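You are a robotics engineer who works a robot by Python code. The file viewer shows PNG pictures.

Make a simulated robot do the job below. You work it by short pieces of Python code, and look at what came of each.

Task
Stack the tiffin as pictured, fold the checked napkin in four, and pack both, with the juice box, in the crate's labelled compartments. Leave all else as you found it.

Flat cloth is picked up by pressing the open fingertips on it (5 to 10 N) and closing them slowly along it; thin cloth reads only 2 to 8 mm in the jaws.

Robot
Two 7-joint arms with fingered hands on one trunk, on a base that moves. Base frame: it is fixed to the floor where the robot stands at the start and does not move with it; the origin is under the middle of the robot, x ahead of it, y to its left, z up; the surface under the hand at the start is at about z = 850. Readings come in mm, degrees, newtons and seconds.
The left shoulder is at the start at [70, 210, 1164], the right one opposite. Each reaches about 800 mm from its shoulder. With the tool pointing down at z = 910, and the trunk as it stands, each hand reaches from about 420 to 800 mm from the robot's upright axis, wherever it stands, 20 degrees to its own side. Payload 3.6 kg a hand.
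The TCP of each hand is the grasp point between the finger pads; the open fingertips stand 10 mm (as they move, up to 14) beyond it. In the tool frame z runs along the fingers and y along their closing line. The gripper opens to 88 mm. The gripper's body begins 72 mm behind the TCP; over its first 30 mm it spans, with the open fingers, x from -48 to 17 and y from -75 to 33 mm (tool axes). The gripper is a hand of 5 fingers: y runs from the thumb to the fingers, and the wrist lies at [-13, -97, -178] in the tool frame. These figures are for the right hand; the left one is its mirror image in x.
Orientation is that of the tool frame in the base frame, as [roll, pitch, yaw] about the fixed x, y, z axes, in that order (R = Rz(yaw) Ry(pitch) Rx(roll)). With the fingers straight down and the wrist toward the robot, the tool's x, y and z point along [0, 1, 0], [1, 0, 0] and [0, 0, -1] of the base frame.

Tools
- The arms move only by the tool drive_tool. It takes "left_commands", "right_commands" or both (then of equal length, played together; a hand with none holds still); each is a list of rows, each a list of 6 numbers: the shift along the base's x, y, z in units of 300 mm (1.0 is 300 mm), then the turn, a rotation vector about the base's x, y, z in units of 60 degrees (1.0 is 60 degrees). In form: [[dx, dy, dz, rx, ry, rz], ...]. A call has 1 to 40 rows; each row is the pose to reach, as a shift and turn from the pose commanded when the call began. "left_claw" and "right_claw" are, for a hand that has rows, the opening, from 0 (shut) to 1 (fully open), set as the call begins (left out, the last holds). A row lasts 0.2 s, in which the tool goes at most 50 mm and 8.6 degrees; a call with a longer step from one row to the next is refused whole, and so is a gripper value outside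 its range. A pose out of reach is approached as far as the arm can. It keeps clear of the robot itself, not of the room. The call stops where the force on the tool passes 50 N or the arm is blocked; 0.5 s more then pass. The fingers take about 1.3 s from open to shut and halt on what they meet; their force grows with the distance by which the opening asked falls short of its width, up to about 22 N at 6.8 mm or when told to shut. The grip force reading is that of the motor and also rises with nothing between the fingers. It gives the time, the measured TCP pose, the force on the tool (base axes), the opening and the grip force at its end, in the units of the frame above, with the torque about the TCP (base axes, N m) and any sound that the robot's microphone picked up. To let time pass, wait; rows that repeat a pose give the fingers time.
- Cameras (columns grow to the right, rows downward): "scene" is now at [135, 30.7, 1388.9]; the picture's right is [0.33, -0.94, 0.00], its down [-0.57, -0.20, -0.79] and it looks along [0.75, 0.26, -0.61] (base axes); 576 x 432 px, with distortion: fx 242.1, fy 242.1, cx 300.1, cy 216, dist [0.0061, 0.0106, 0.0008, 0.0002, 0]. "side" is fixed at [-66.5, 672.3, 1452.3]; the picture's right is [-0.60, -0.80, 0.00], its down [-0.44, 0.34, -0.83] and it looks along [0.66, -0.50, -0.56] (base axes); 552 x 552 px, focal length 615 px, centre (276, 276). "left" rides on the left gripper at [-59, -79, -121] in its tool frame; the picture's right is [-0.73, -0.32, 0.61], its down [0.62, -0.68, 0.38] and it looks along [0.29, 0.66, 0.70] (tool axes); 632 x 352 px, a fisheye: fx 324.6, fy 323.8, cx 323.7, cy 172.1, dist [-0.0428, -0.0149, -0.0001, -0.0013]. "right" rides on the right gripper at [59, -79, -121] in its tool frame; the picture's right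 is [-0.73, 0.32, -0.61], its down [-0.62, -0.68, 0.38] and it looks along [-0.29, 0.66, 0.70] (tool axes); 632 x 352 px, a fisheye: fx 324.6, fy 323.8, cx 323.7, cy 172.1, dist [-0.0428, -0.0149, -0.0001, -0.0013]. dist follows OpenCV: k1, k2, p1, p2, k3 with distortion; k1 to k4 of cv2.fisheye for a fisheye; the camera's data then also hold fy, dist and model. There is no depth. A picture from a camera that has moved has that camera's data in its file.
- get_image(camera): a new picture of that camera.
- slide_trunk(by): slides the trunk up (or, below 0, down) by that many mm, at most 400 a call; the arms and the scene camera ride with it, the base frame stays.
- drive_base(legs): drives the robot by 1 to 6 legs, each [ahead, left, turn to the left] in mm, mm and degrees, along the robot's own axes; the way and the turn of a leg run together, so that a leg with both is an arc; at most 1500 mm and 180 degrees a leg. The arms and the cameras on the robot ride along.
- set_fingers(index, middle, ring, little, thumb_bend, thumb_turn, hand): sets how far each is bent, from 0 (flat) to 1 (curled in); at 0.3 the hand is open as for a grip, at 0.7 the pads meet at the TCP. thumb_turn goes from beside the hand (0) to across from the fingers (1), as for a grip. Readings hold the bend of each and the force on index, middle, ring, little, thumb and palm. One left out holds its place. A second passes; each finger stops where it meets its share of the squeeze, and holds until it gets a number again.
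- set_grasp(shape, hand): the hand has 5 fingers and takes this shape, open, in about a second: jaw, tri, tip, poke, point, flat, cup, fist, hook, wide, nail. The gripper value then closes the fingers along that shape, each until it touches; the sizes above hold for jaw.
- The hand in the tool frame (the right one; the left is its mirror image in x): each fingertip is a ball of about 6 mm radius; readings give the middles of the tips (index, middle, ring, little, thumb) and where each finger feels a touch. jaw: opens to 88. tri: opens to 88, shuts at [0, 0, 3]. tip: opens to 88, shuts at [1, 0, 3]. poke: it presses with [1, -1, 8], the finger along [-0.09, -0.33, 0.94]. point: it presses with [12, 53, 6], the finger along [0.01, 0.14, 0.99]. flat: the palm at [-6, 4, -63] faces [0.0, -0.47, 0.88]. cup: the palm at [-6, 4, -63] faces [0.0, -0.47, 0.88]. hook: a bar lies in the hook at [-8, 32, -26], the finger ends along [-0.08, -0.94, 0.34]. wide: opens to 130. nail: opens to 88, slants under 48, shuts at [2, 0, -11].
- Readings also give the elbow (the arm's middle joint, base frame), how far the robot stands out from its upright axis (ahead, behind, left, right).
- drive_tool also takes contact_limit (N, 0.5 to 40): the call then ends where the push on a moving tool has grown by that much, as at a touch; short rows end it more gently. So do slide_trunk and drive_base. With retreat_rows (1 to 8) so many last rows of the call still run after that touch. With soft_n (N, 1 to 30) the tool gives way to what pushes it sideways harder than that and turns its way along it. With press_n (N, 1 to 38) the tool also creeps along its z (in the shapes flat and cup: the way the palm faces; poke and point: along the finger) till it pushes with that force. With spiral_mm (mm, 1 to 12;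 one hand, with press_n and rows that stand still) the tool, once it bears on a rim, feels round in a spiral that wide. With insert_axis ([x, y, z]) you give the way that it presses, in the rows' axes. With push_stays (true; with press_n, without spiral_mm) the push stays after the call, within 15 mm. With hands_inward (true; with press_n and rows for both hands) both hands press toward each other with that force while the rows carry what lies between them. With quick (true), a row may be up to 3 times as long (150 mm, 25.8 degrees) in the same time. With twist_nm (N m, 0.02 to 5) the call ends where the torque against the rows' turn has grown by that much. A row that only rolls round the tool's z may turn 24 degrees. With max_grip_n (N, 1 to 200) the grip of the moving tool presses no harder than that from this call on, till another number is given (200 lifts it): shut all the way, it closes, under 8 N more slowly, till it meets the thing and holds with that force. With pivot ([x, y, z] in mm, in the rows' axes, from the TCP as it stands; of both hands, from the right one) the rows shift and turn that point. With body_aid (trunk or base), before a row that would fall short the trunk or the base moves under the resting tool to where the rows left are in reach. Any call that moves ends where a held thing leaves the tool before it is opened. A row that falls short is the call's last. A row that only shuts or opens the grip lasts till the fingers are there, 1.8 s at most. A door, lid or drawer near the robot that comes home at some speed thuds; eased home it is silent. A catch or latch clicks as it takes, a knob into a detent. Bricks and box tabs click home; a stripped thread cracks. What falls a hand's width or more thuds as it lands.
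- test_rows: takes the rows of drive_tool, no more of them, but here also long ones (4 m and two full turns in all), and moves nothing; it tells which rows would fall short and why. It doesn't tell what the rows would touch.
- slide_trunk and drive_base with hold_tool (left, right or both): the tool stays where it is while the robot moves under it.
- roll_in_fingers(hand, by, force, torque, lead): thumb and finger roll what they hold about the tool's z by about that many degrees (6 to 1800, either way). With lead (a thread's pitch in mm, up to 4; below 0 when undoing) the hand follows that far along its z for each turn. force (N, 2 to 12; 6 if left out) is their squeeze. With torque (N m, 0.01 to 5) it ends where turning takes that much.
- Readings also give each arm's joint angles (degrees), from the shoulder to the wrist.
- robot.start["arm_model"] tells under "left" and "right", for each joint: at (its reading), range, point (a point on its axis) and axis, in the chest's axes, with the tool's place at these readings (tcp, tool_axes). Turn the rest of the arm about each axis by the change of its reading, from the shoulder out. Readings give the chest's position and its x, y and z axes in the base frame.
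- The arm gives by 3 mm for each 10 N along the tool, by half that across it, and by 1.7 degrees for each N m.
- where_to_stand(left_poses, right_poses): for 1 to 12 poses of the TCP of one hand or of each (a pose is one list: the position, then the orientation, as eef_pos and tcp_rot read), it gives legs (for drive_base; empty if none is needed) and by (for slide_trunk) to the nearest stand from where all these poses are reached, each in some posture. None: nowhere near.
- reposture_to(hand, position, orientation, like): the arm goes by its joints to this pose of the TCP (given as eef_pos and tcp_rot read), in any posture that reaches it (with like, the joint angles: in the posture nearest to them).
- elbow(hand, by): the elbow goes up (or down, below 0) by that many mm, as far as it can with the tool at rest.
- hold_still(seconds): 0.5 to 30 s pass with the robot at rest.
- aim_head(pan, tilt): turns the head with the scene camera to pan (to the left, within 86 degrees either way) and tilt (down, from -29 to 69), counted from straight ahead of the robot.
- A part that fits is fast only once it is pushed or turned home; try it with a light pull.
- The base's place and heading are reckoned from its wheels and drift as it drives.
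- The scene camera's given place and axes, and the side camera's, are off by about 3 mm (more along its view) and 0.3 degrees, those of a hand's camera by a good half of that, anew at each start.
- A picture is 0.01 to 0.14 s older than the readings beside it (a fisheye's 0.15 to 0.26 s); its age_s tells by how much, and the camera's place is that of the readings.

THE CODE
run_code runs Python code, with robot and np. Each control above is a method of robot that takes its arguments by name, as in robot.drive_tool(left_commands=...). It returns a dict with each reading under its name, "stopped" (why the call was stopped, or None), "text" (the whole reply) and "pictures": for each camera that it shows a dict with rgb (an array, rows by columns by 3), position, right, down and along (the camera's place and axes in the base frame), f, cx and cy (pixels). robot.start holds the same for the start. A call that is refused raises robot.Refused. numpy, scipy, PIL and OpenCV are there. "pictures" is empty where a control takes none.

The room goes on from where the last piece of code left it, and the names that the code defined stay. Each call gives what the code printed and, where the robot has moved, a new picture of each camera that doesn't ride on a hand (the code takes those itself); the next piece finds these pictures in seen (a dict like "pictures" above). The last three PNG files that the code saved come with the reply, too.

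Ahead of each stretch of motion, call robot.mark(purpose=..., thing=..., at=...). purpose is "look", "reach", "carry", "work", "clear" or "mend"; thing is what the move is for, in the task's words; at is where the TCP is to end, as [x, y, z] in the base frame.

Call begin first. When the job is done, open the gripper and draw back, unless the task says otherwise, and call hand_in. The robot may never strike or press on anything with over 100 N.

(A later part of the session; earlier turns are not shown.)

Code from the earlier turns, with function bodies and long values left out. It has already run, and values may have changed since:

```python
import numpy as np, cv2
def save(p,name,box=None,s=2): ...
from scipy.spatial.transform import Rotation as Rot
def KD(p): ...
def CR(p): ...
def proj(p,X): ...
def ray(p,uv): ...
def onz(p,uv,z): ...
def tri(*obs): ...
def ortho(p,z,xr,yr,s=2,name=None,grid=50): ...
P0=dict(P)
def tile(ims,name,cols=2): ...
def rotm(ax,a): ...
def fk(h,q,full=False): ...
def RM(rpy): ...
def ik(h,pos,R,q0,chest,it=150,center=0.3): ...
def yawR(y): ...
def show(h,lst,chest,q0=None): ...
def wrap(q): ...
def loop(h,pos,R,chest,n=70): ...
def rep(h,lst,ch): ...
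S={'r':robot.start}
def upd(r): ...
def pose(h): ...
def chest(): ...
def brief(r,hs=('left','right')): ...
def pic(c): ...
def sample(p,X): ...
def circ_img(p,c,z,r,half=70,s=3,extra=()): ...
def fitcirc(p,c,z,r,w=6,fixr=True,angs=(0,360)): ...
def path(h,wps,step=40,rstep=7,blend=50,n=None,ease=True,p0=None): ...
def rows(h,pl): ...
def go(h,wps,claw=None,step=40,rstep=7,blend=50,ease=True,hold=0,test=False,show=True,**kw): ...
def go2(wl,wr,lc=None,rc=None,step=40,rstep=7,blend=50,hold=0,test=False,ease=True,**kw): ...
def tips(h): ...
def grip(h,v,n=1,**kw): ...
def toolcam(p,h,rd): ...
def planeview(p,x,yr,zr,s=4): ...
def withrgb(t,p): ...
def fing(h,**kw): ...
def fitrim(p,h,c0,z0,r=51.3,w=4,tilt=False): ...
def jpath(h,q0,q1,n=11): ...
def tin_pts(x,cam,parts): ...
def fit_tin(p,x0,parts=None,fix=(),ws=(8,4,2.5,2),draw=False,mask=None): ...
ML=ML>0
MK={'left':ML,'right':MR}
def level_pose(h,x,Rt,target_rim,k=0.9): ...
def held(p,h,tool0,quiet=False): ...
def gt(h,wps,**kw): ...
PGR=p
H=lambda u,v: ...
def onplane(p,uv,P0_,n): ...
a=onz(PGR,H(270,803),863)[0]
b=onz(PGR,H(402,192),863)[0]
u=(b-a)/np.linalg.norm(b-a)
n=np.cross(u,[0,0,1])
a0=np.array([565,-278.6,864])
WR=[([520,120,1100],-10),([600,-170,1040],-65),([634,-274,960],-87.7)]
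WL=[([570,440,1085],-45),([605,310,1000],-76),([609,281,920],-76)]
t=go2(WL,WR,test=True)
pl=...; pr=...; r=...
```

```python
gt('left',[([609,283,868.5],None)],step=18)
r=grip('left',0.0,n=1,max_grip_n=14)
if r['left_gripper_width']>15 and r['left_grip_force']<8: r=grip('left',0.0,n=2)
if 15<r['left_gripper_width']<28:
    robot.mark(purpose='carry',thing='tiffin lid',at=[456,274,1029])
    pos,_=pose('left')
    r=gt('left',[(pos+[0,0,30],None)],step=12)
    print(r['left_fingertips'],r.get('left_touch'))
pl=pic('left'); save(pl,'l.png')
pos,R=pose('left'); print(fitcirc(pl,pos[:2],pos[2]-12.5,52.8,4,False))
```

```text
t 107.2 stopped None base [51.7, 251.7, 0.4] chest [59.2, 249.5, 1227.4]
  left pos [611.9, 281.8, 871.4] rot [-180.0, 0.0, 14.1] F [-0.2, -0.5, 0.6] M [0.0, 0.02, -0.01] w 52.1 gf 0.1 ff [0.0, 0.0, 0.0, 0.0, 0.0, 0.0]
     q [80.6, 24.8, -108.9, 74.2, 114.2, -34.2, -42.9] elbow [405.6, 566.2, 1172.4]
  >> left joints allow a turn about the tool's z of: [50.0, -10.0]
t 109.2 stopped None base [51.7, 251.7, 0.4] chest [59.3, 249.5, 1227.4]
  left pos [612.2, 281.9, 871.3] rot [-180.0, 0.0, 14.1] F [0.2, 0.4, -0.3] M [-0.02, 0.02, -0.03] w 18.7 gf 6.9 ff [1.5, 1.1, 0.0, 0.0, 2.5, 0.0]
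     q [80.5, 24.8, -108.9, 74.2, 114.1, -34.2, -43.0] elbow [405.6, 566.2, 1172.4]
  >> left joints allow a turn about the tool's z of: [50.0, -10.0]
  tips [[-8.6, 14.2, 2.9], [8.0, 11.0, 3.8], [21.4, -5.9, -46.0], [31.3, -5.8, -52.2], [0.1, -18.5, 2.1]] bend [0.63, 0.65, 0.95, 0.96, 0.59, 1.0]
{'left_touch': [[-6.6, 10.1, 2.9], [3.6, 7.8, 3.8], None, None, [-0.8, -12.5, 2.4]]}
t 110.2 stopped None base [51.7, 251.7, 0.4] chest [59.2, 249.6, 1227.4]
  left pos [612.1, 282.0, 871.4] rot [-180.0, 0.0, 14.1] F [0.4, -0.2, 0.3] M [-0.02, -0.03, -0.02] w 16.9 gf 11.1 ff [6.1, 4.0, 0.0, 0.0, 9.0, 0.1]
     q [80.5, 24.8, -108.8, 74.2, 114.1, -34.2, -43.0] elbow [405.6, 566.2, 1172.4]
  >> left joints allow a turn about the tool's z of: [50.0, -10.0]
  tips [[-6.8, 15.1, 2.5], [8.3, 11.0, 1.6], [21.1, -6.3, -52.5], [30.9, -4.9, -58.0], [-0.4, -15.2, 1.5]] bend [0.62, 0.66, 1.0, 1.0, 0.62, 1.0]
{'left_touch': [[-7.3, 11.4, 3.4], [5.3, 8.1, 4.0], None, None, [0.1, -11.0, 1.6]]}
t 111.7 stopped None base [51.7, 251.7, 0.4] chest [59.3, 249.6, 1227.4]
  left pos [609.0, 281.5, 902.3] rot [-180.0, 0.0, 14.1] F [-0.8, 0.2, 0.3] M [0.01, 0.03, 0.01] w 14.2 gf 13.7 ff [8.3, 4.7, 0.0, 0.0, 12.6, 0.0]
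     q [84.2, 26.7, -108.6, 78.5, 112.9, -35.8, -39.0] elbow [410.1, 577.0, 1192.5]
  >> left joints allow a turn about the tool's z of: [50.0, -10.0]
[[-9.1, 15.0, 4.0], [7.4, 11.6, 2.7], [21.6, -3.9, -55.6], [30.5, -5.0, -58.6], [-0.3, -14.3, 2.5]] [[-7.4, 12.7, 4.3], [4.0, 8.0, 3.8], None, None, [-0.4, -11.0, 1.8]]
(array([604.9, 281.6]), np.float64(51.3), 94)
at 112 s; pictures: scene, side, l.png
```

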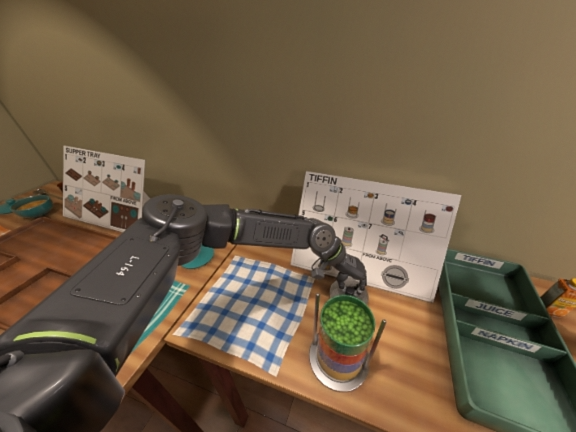

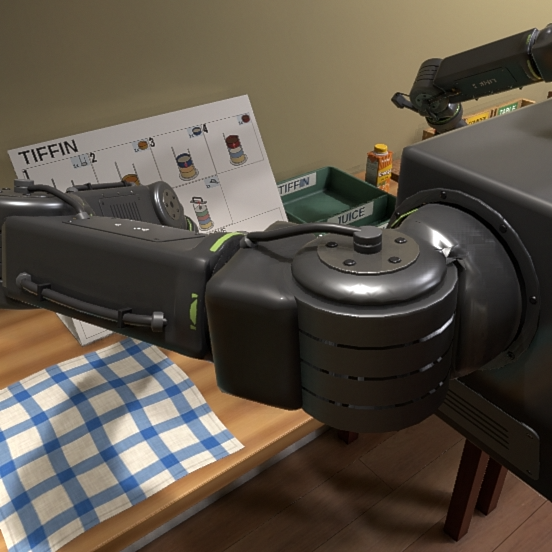

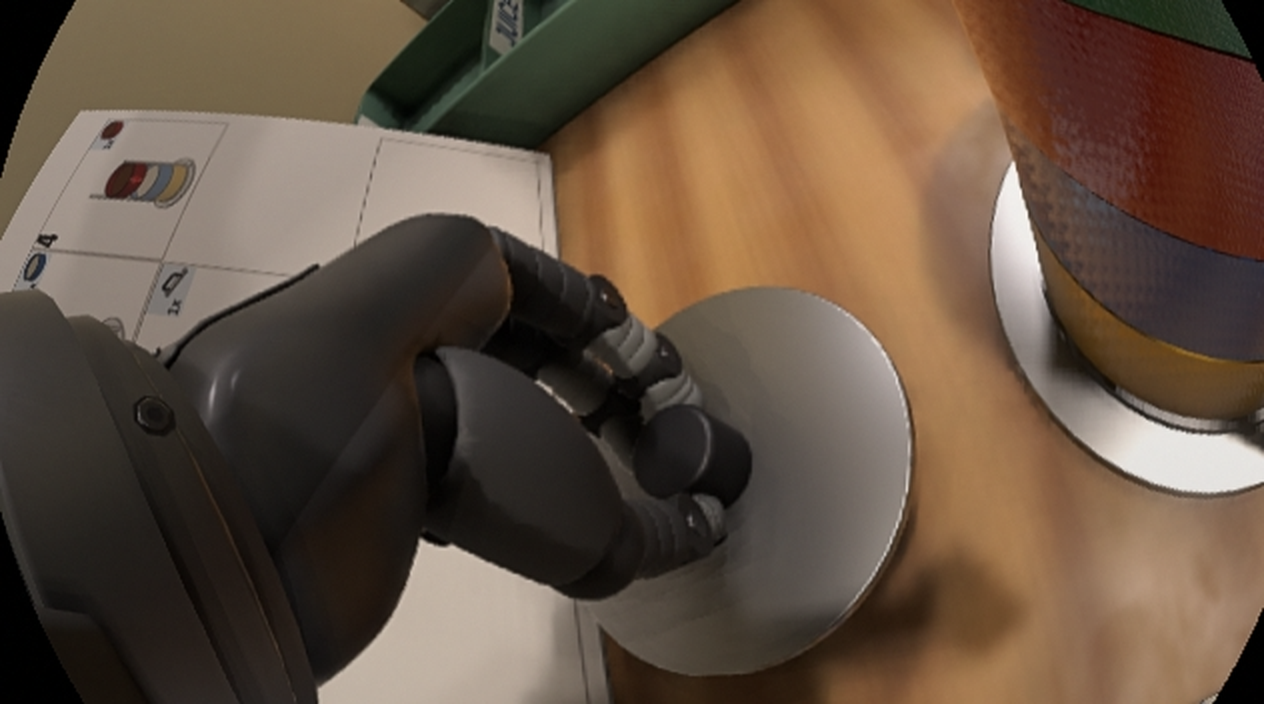

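```python
def lidfit(p,h,t0):
    pos,R=pose(h); c=pos+R@np.array(t0)
    x,n,I=fit_tin(p,[*c,0,0],parts=[(52.8,0,0,360)],mask=MK[h],draw=True,ws=(5,3,2)); print('lid',x,n,'tool',R.T@(x[:3]-pos)); return x,I
x,I=lidfit(pl,'left',[-3.5,0.7,15.5])
r=gt('left',[([606,283,1092],-70),([457,277,1092],-15),([457,277,1056],-12)],step=35,blend=35)
print(r['left_fingertips'],r.get('left_touch'))
pl=pic('left'); save(pl,'l.png')
x,I=lidfit(pl,'left',[-3.5,0.7,15.5]); print('frame',fitcirc(pl,(456,274),855,68.7,5,True))
tile([circ_img(pl,(456,274),1014,51.3,half=85,s=4,extra=(48.8,))],'a.png',1)
```

```text
lid [606.2 281.2 889.3   2.8   1. ] 57 tool [-2.79 -0.39 13.  ]
t 115.8 stopped None base [51.7, 251.8, 0.4] chest [58.3, 249.4, 1229.3]
  left pos [457.1, 277.8, 1055.6] rot [179.9, 0.1, 77.8] F [0.4, -0.2, -1.3] M [0.0, -0.02, 0.0] w 14.2 gf 14.2 ff [10.0, 5.0, 0.1, 0.0, 11.7, 0.1]
     q [127.1, 22.3, -123.1, 135.2, 61.6, -60.5, 109.5] elbow [367.3, 557.7, 1391.8]
  >> left joints allow a turn about the tool's z of: [50.0, -120.0]
[[-8.1, 15.5, 3.2], [8.0, 10.1, 3.4], [21.6, -3.9, -55.6], [30.5, -5.0, -58.6], [0.3, -15.4, 1.6]] [[-7.5, 11.1, 2.5], [3.5, 8.5, 2.6], None, None, [-0.5, -11.7, 2.6]]
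lid [ 457.2  273.5 1041.2    0.3    2.2] 61 tool [-4.16  0.98 14.41]
frame (array([456.5, 273.7]), 68.7, 59)
at 116 s; pictures: scene, side, l.png, a.png
```

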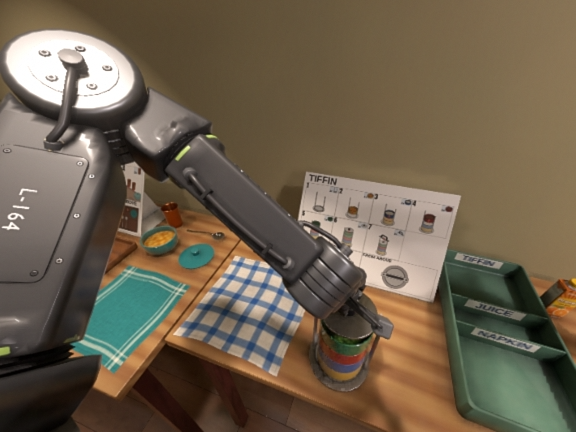

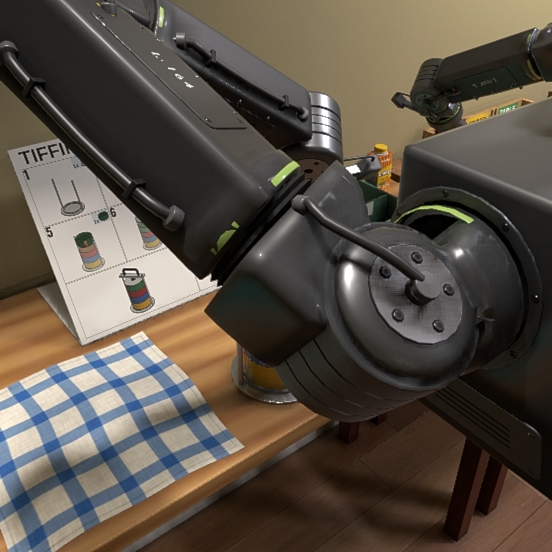

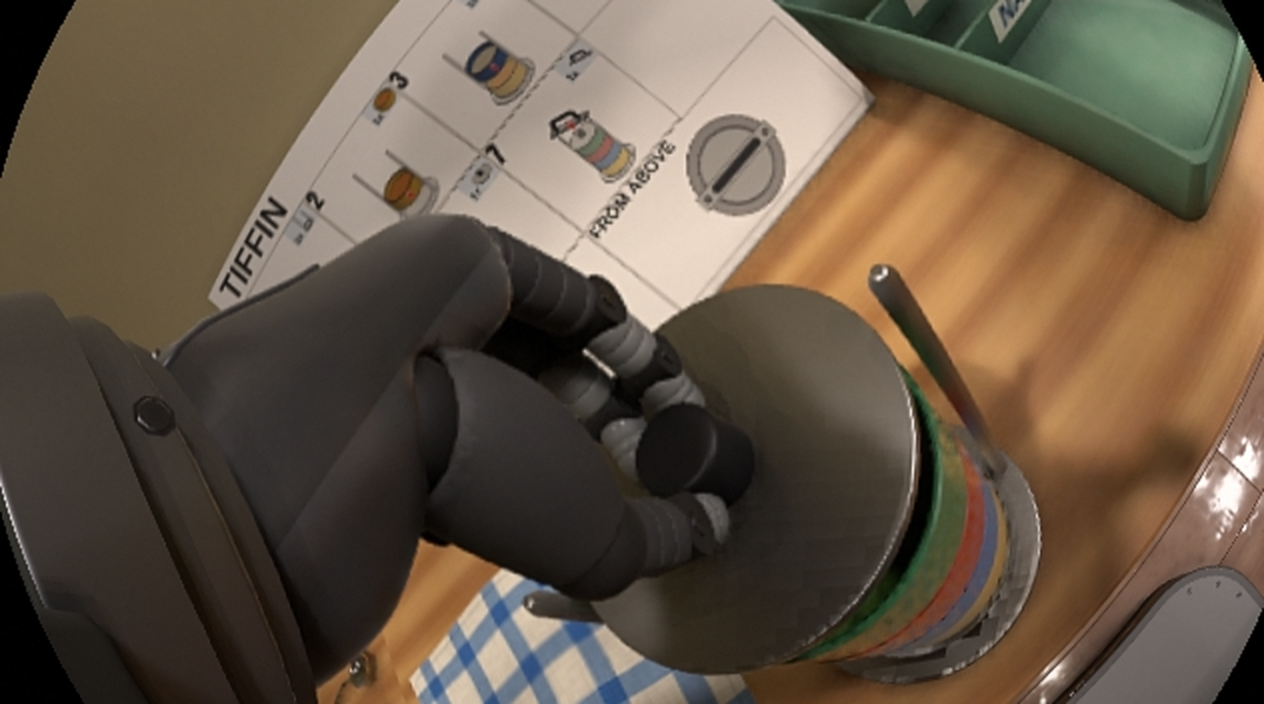

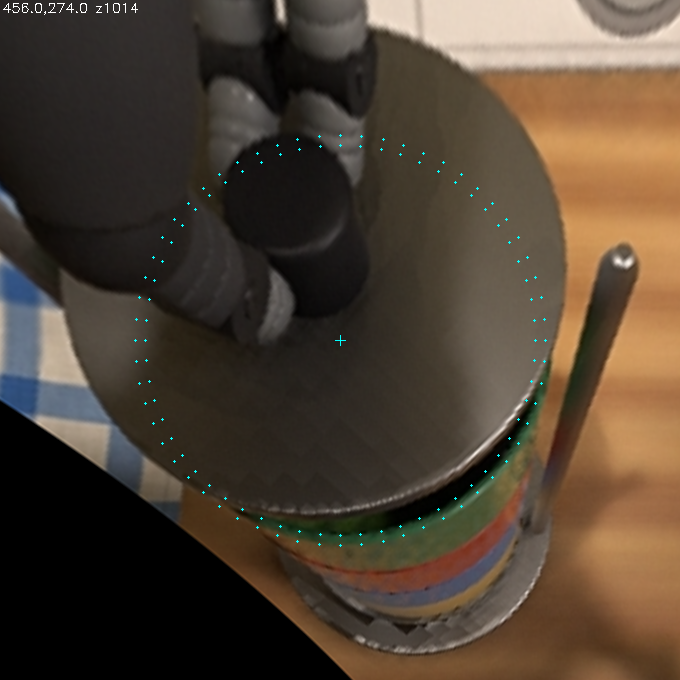

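```python
Rt=Rot.from_rotvec(np.radians([x[3],x[4],0])).as_matrix()
p1,R1=level_pose('left',x,Rt,[456.3,274,1027],k=0.7); p2=p1+[0,0,-17]; print(p1)
r=go('left',[(p1,R1),(p2,R1)],step=4,rstep=1,blend=3,ease=False,contact_limit=4)
print(r['left_fingertips'],r.get('left_touch'))
pl=pic('left'); save(pl,'l.png')
x,I=lidfit(pl,'left',[-4,0.8,14.5]); print('frame',fitcirc(pl,(456,274),855,68.7,5,True))
```

```text
[ 455.81  278.35 1041.38]
t 118.0 stopped stopped in row 8 (left hand): the force on the tool changed by as much as was asked; the commanded pose now lies on the row's line, as far along as the tool got base [51.7, 251.8, 0.4] chest [58.8, 249.5, 1229.0]
  left pos [458.2, 276.5, 1031.1] rot [178.4, -0.3, 77.9] F [0.0, 0.9, -0.7] M [0.01, 0.03, 0.03] w 14.6 gf 14.1 ff [10.3, 4.5, 0.0, 0.1, 11.6, 0.0]
     q [123.4, 20.3, -125.2, 136.0, 54.1, -62.6, 115.0] elbow [377.9, 545.1, 1377.8]
  >> left joints allow a turn about the tool's z of: [50.0, -120.0] | stopped in row 8 (left hand): the force on the tool changed by as much as was asked; the commanded pose now lies on the row's line, as far along as the tool got
[[-8.1, 15.5, 3.2], [8.0, 10.1, 3.4], [21.6, -3.9, -55.6], [30.5, -5.0, -58.6], [-0.9, -13.9, 1.8]] [[-8.4, 12.3, 3.2], [4.4, 7.8, 3.1], None, None, [-0.9, -10.6, 1.9]]
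lid [ 456.1  271.6 1019.7   -0.9    3. ] 64 tool [-5.29 -1.34 11.34]
frame (array([456.2, 273.4]), 68.7, 66)
at 118 s; pictures: scene, side, l.png
```

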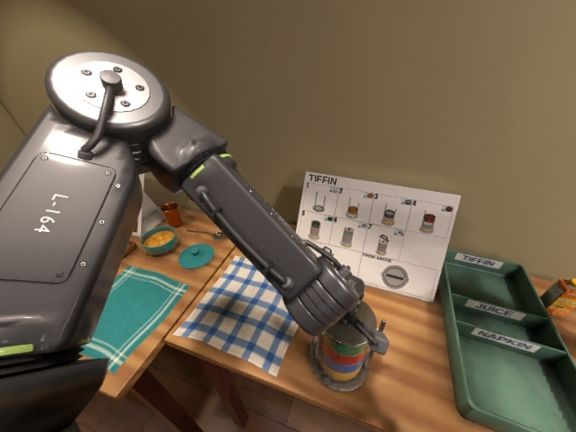

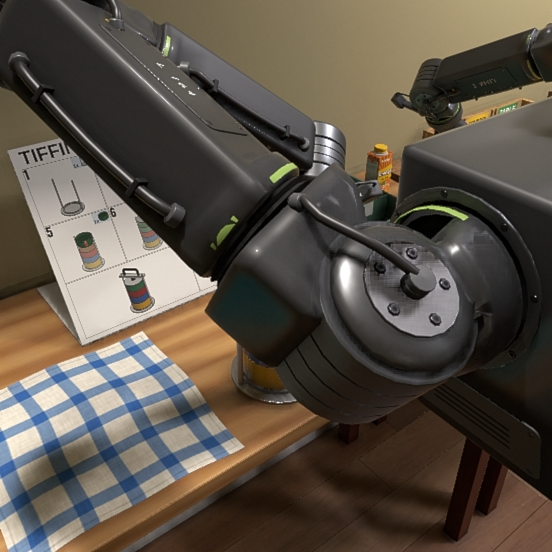

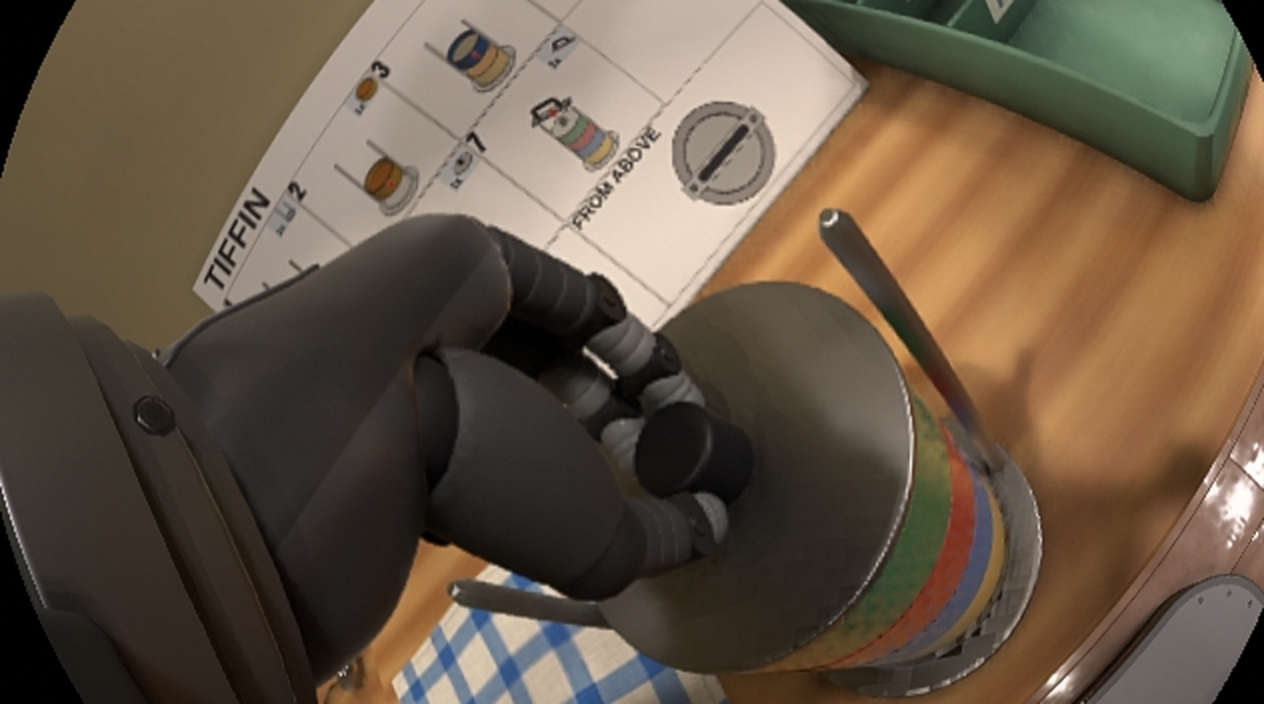

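```python
robot.mark(purpose='clear',thing='tiffin lid',at=[500,490,1150])
r=grip('left',0.55,n=2,max_grip_n=200)
r=gt('left',[([458,277,1090],-12)],step=30)
pl=pic('left'); PLID=pl; save(pl,'l.png')
x,n,I=fit_tin(pl,[456,274,1016.5,0,0],parts=[(52.8,0,0,360)],mask=ML,draw=True,ws=(4,2,1.5)); print(x,n)
W=[([462,300,1125],-18),([500,490,1170],-55)]
t=go('left',W,test=True)
```

```text
t 119.7 stopped None base [51.7, 251.7, 0.4] chest [58.5, 249.4, 1229.1]
  left pos [457.9, 276.5, 1031.3] rot [178.3, -0.3, 77.9] F [0.0, 0.9, 0.3] M [-0.02, 0.02, 0.0] w 48.6 gf 0.1 ff [0.0, 0.0, 0.0, 0.1, 0.0, 0.1]
     q [123.4, 20.2, -125.2, 136.0, 54.0, -62.7, 115.1] elbow [377.9, 545.1, 1377.8]
  >> left joints allow a turn about the tool's z of: [50.0, -120.0]
  tips [[-7.5, 29.9, 3.0], [6.6, 29.8, 2.7], [21.2, -5.8, -47.4], [29.3, -6.9, -51.8], [0.2, -31.0, 2.1]] bend [0.48, 0.48, 0.95, 0.96, 0.48, 1.0]
{}
t 121.0 stopped None base [51.7, 251.7, 0.4] chest [58.4, 249.5, 1229.3]
  left pos [455.3, 277.1, 1088.6] rot [-179.9, 0.2, 77.8] F [-0.2, 0.1, -0.6] M [0.02, -0.04, 0.01] w 48.8 gf 0.1 ff [0.1, 0.0, 0.0, 0.0, 0.0, 0.0]
     q [132.1, 24.2, -120.4, 135.0, 69.8, -59.7, 104.5] elbow [347.2, 565.8, 1413.8]
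  >> left joints allow a turn about the tool's z of: [50.0, -110.0]
[ 458.6  272.7 1013.8    0.2    1.2] 93
every row is in reach
left fingertips at the last pose, as now bent (base frame): [[513.0, 462.0, 1167.0], [524.0, 470.0, 1168.0], [515.0, 508.0, 1218.0], [521.0, 514.0, 1223.0], [483.0, 516.0, 1168.0]]
at 121 s; pictures: scene, side, l.png
```

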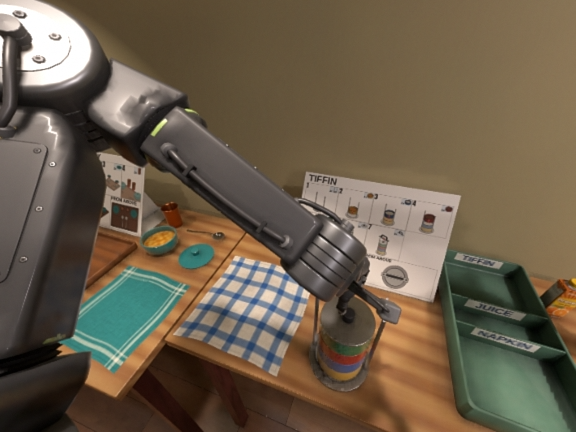

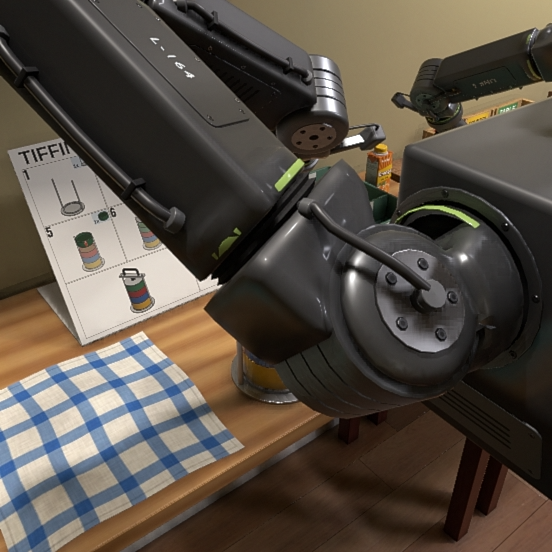

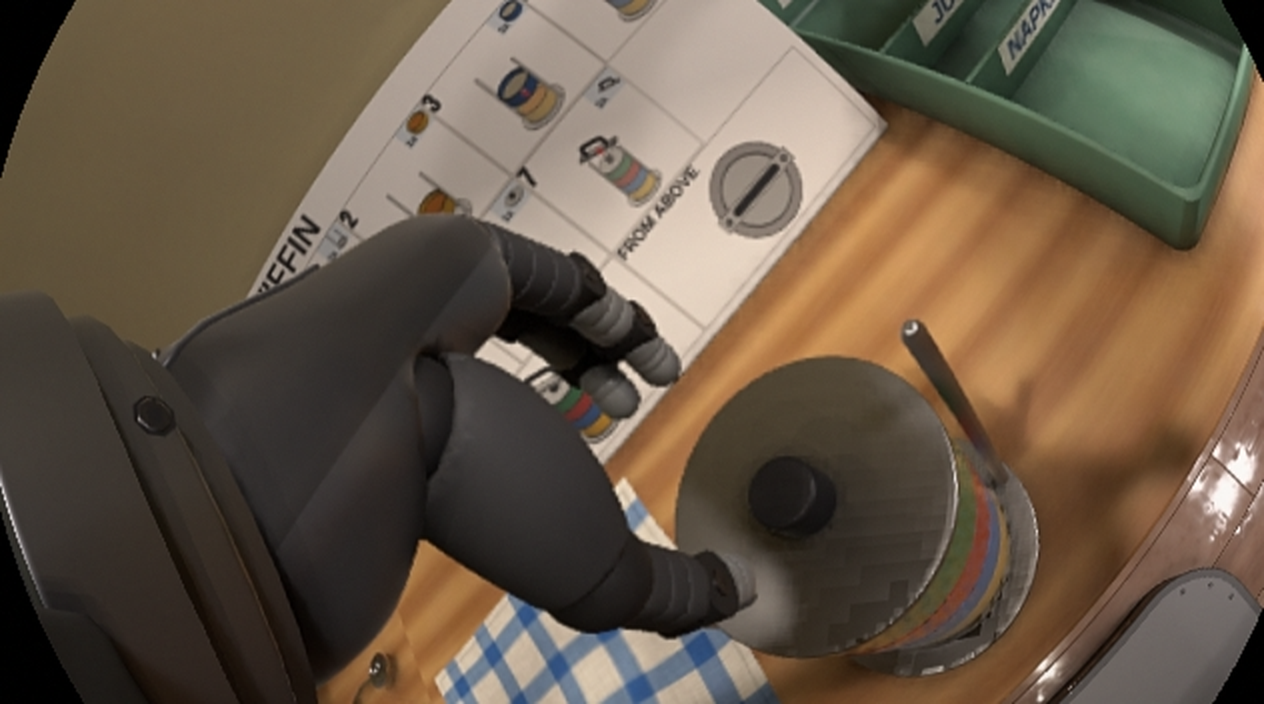

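```python
r=gt('left',W,blend=30)
pl=pic('left'); PL2=pl; save(pl,'l.png')
PH=pic('right')
tile([ortho(PH,864,(550,720),(-320,-230),5,grid=10),ortho(PH,900,(550,720),(-320,-230),5,grid=10),ortho(PGR,865,(550,720),(-320,-230),5,grid=10)],'a.png',3)
print(S['r']['right_eef_pos'],S['r']['right_tcp_rot'])
```

```text
t 123.6 stopped None base [51.7, 251.7, 0.4] chest [58.7, 251.2, 1229.4]
  left pos [501.2, 492.9, 1170.9] rot [179.7, 0.1, 35.4] F [0.0, 0.3, 0.4] M [0.02, -0.03, -0.01] w 48.8 gf 0.0 ff [0.0, 0.1, 0.1, 0.0, 0.1, 0.0]
     q [133.3, 72.4, -117.2, 115.4, 116.8, -61.6, -15.6] elbow [215.2, 747.7, 1301.0]
  >> left joints allow a turn about the tool's z of: [50.0, -120.0]
[631.6, -271.8, 961.7] [-180.0, -0.1, 2.6]
at 124 s; pictures: scene, side, l.png, a.png
```

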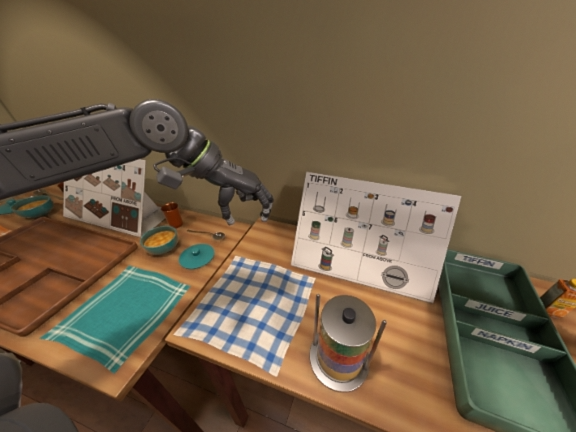

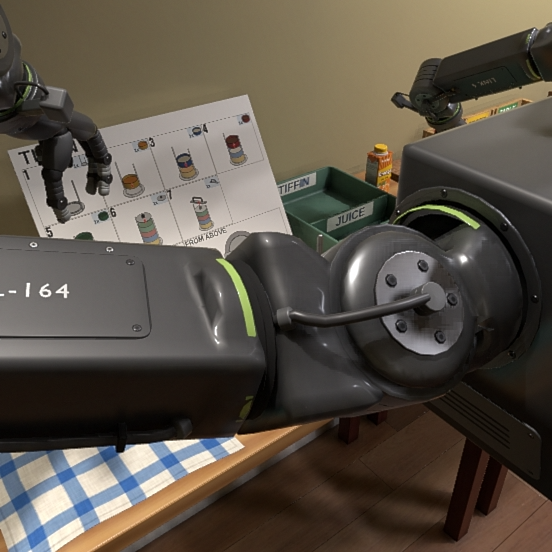

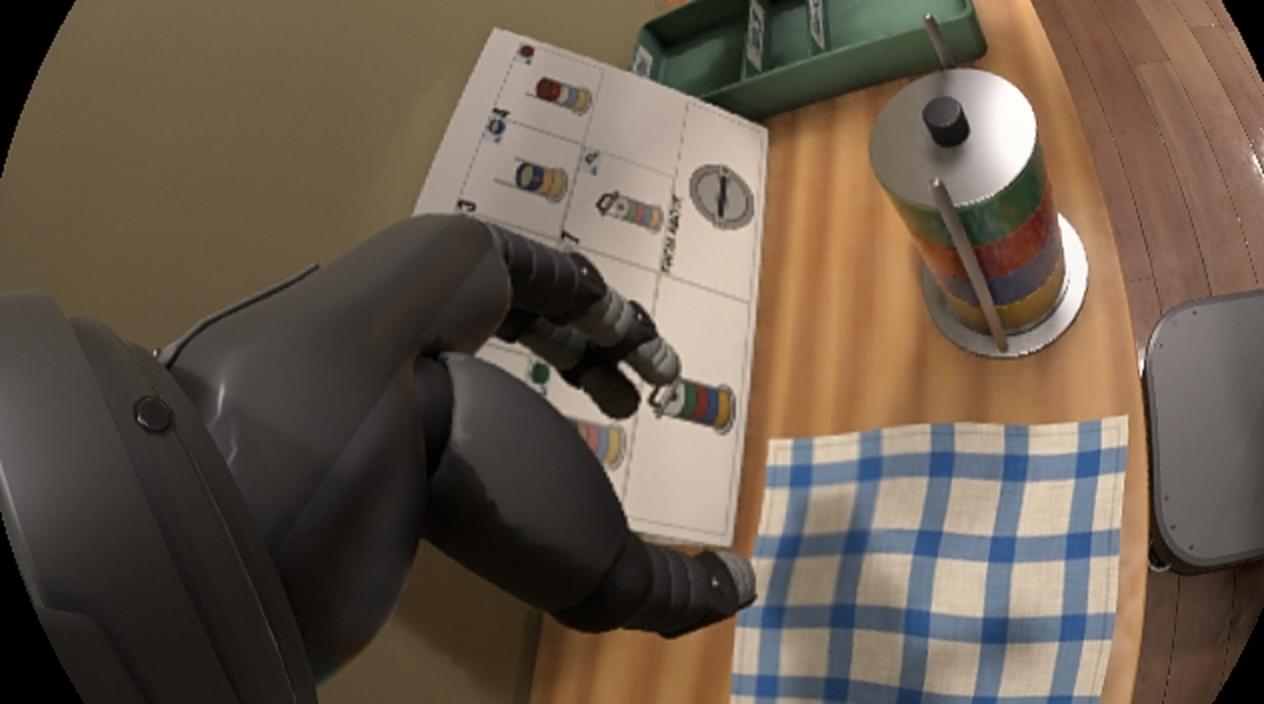

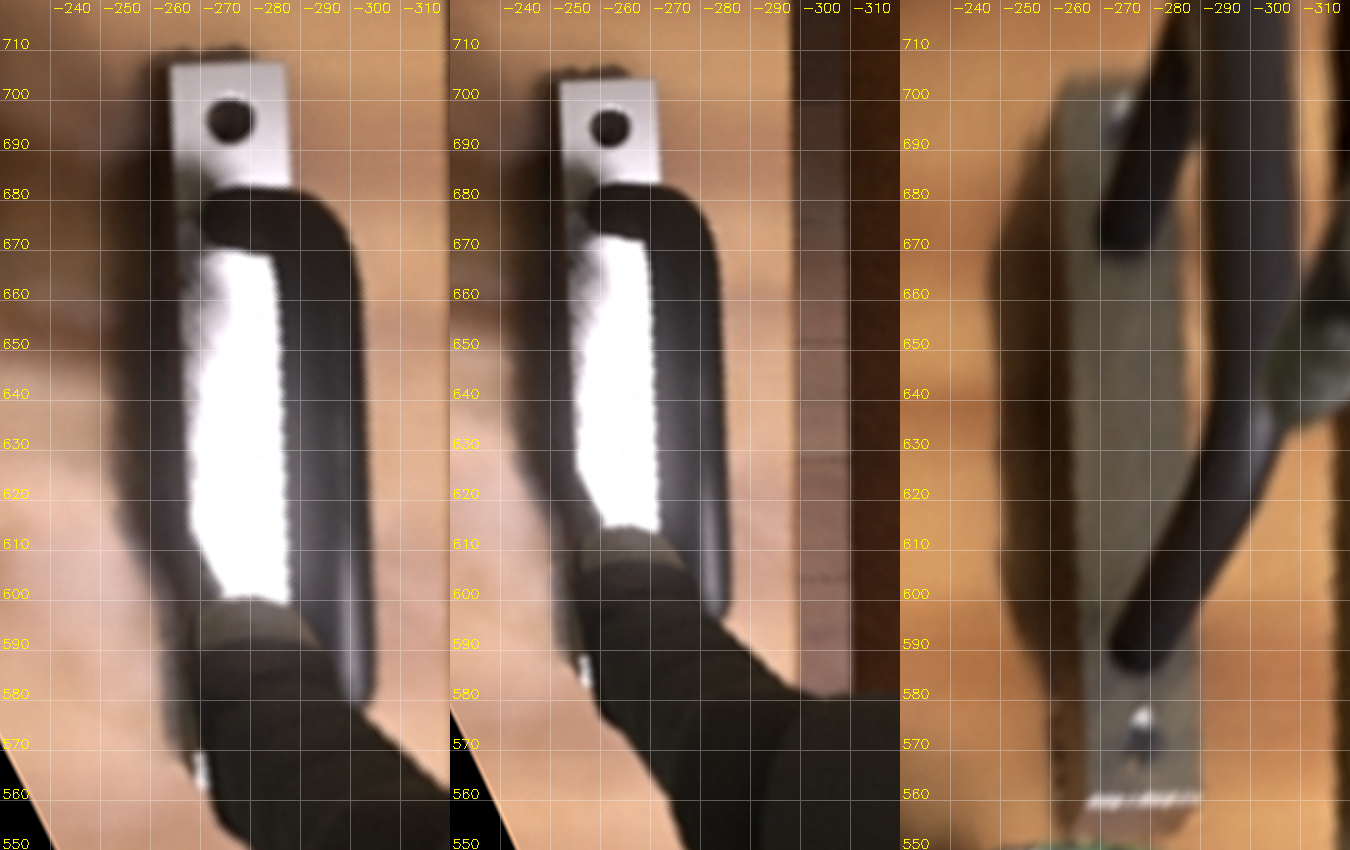

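```python
robot.mark(purpose='reach',thing='tiffin handle',at=[638,-278.3,898])
gt('right',[([638,-278.3,925],-87.7),([638,-278.3,898],-87.7)],step=18,blend=10)
r=grip('right',0.0,n=2)
p=pic('right'); save(p,'r.png')
```

```text
t 125.7 stopped None base [51.7, 251.8, 0.4] chest [58.1, 251.2, 1229.6]
  right pos [638.1, -280.9, 896.3] rot [-180.0, -0.1, 2.6] F [0.2, 0.1, -0.4] M [0.02, 0.03, 0.0] w 48.3 gf 0.0 ff [0.0, 0.0, 0.0, 0.0, 0.1, 0.0]
     q [90.0, 45.5, -129.0, 52.8, -105.3, 65.0, -72.1] elbow [360.0, -162.9, 1211.2]
  >> right joints allow a turn about the tool's z of: [20.0, -60.0]
t 128.1 stopped None base [51.7, 251.7, 0.4] chest [58.3, 251.1, 1229.6]
  right pos [637.8, -279.9, 895.7] rot [-179.9, 0.0, 2.1] F [1.2, 0.2, -0.6] M [-0.02, 0.0, 0.01] w 3.0 gf 21.7 ff [12.8, 5.0, 2.3, 0.2, 19.9, 0.0]
     q [89.7, 45.2, -128.9, 52.1, -105.0, 65.2, -72.1] elbow [360.1, -158.7, 1209.7]
  >> right joints allow a turn about the tool's z of: [20.0, -60.0]
  tips [[3.6, 6.1, 3.3], [-8.6, 6.1, 3.2], [-23.0, 6.1, -0.9], [-36.2, 2.5, -10.2], [0.9, -12.9, 2.5]] bend [0.67, 0.7, 0.7, 0.72, 0.64, 1.0]
{'right_touch': [[4.5, 3.7, 1.5], [-8.0, 3.2, 0.7], [-22.2, 2.4, -1.3], None, [1.2, -8.7, 1.3]]}
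at 128 s; pictures: scene, side, r.png
```

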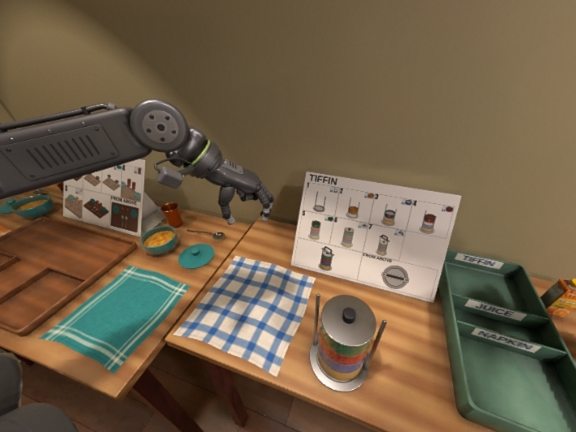

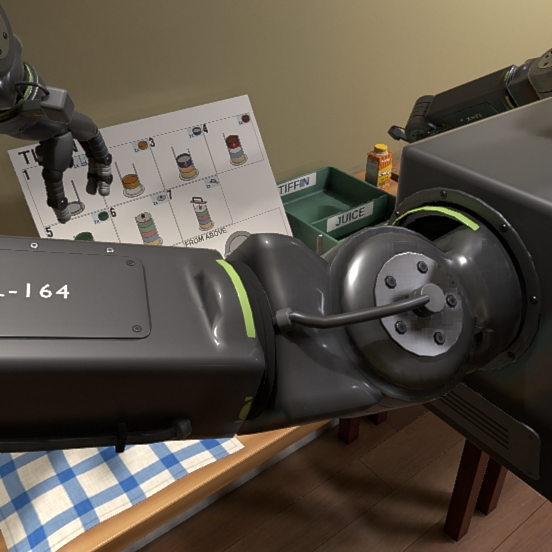

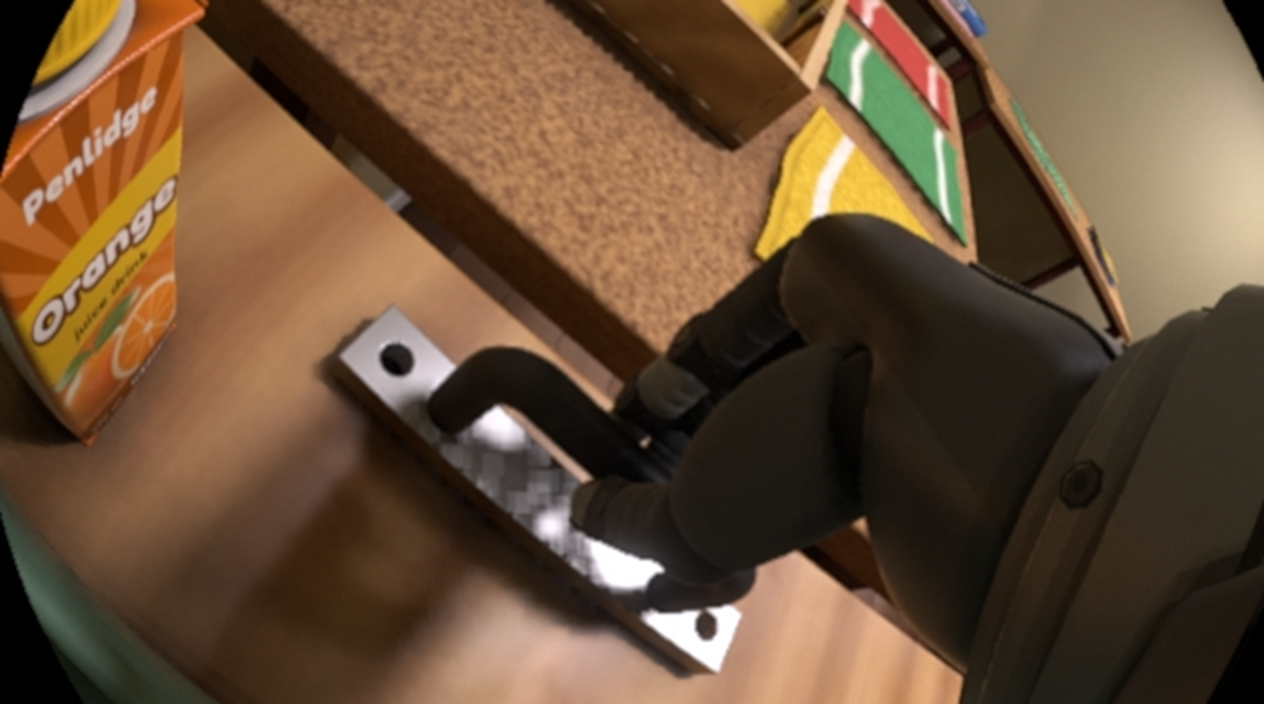

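```python
PH0=p; RH0=dict(S['r'])
robot.mark(purpose='carry',thing='tiffin handle',at=[461,277,1090])
r=gt('right',[([634,-275,985],-86),([520,110,1125],-10),([461,277,1125],-5)],step=38,blend=50)
print(r['right_fingertips'],r.get('right_touch'))
p=pic('right'); PH1=p; save(p,'r.png'); pl=pic('left'); save(pl,'l.png',(380,0,632,200),5); save(p,'a.png',(140,120,400,352),5)
```

```text
t 133.6 stopped None base [51.7, 251.8, 0.4] chest [56.4, 252.7, 1228.5]
  right pos [459.5, 278.3, 1128.1] rot [-180.0, 0.0, 85.2] F [0.4, -0.5, -0.9] M [0.0, -0.02, 0.01] w 1.2 gf 21.8 ff [13.4, 4.8, 2.1, 0.8, 21.0, 0.0]
     q [136.4, 10.4, -113.8, 122.7, -92.8, 69.4, -65.0] elbow [347.3, 12.5, 1443.1]
  >> right joints allow a turn about the tool's z of: [60.0, -80.0]
[[4.6, 3.7, 3.9], [-10.5, 5.4, 2.8], [-22.2, 6.1, -0.1], [-35.6, 1.4, -10.2], [0.2, -12.9, 1.7]] [[6.0, 3.2, -0.6], [-10.1, 2.3, 1.9], [-23.0, 1.7, -1.6], [-38.7, -1.0, -5.8], [0.6, -9.6, 0.2]]
at 134 s; pictures: scene, side, r.png, l.png, a.png
```

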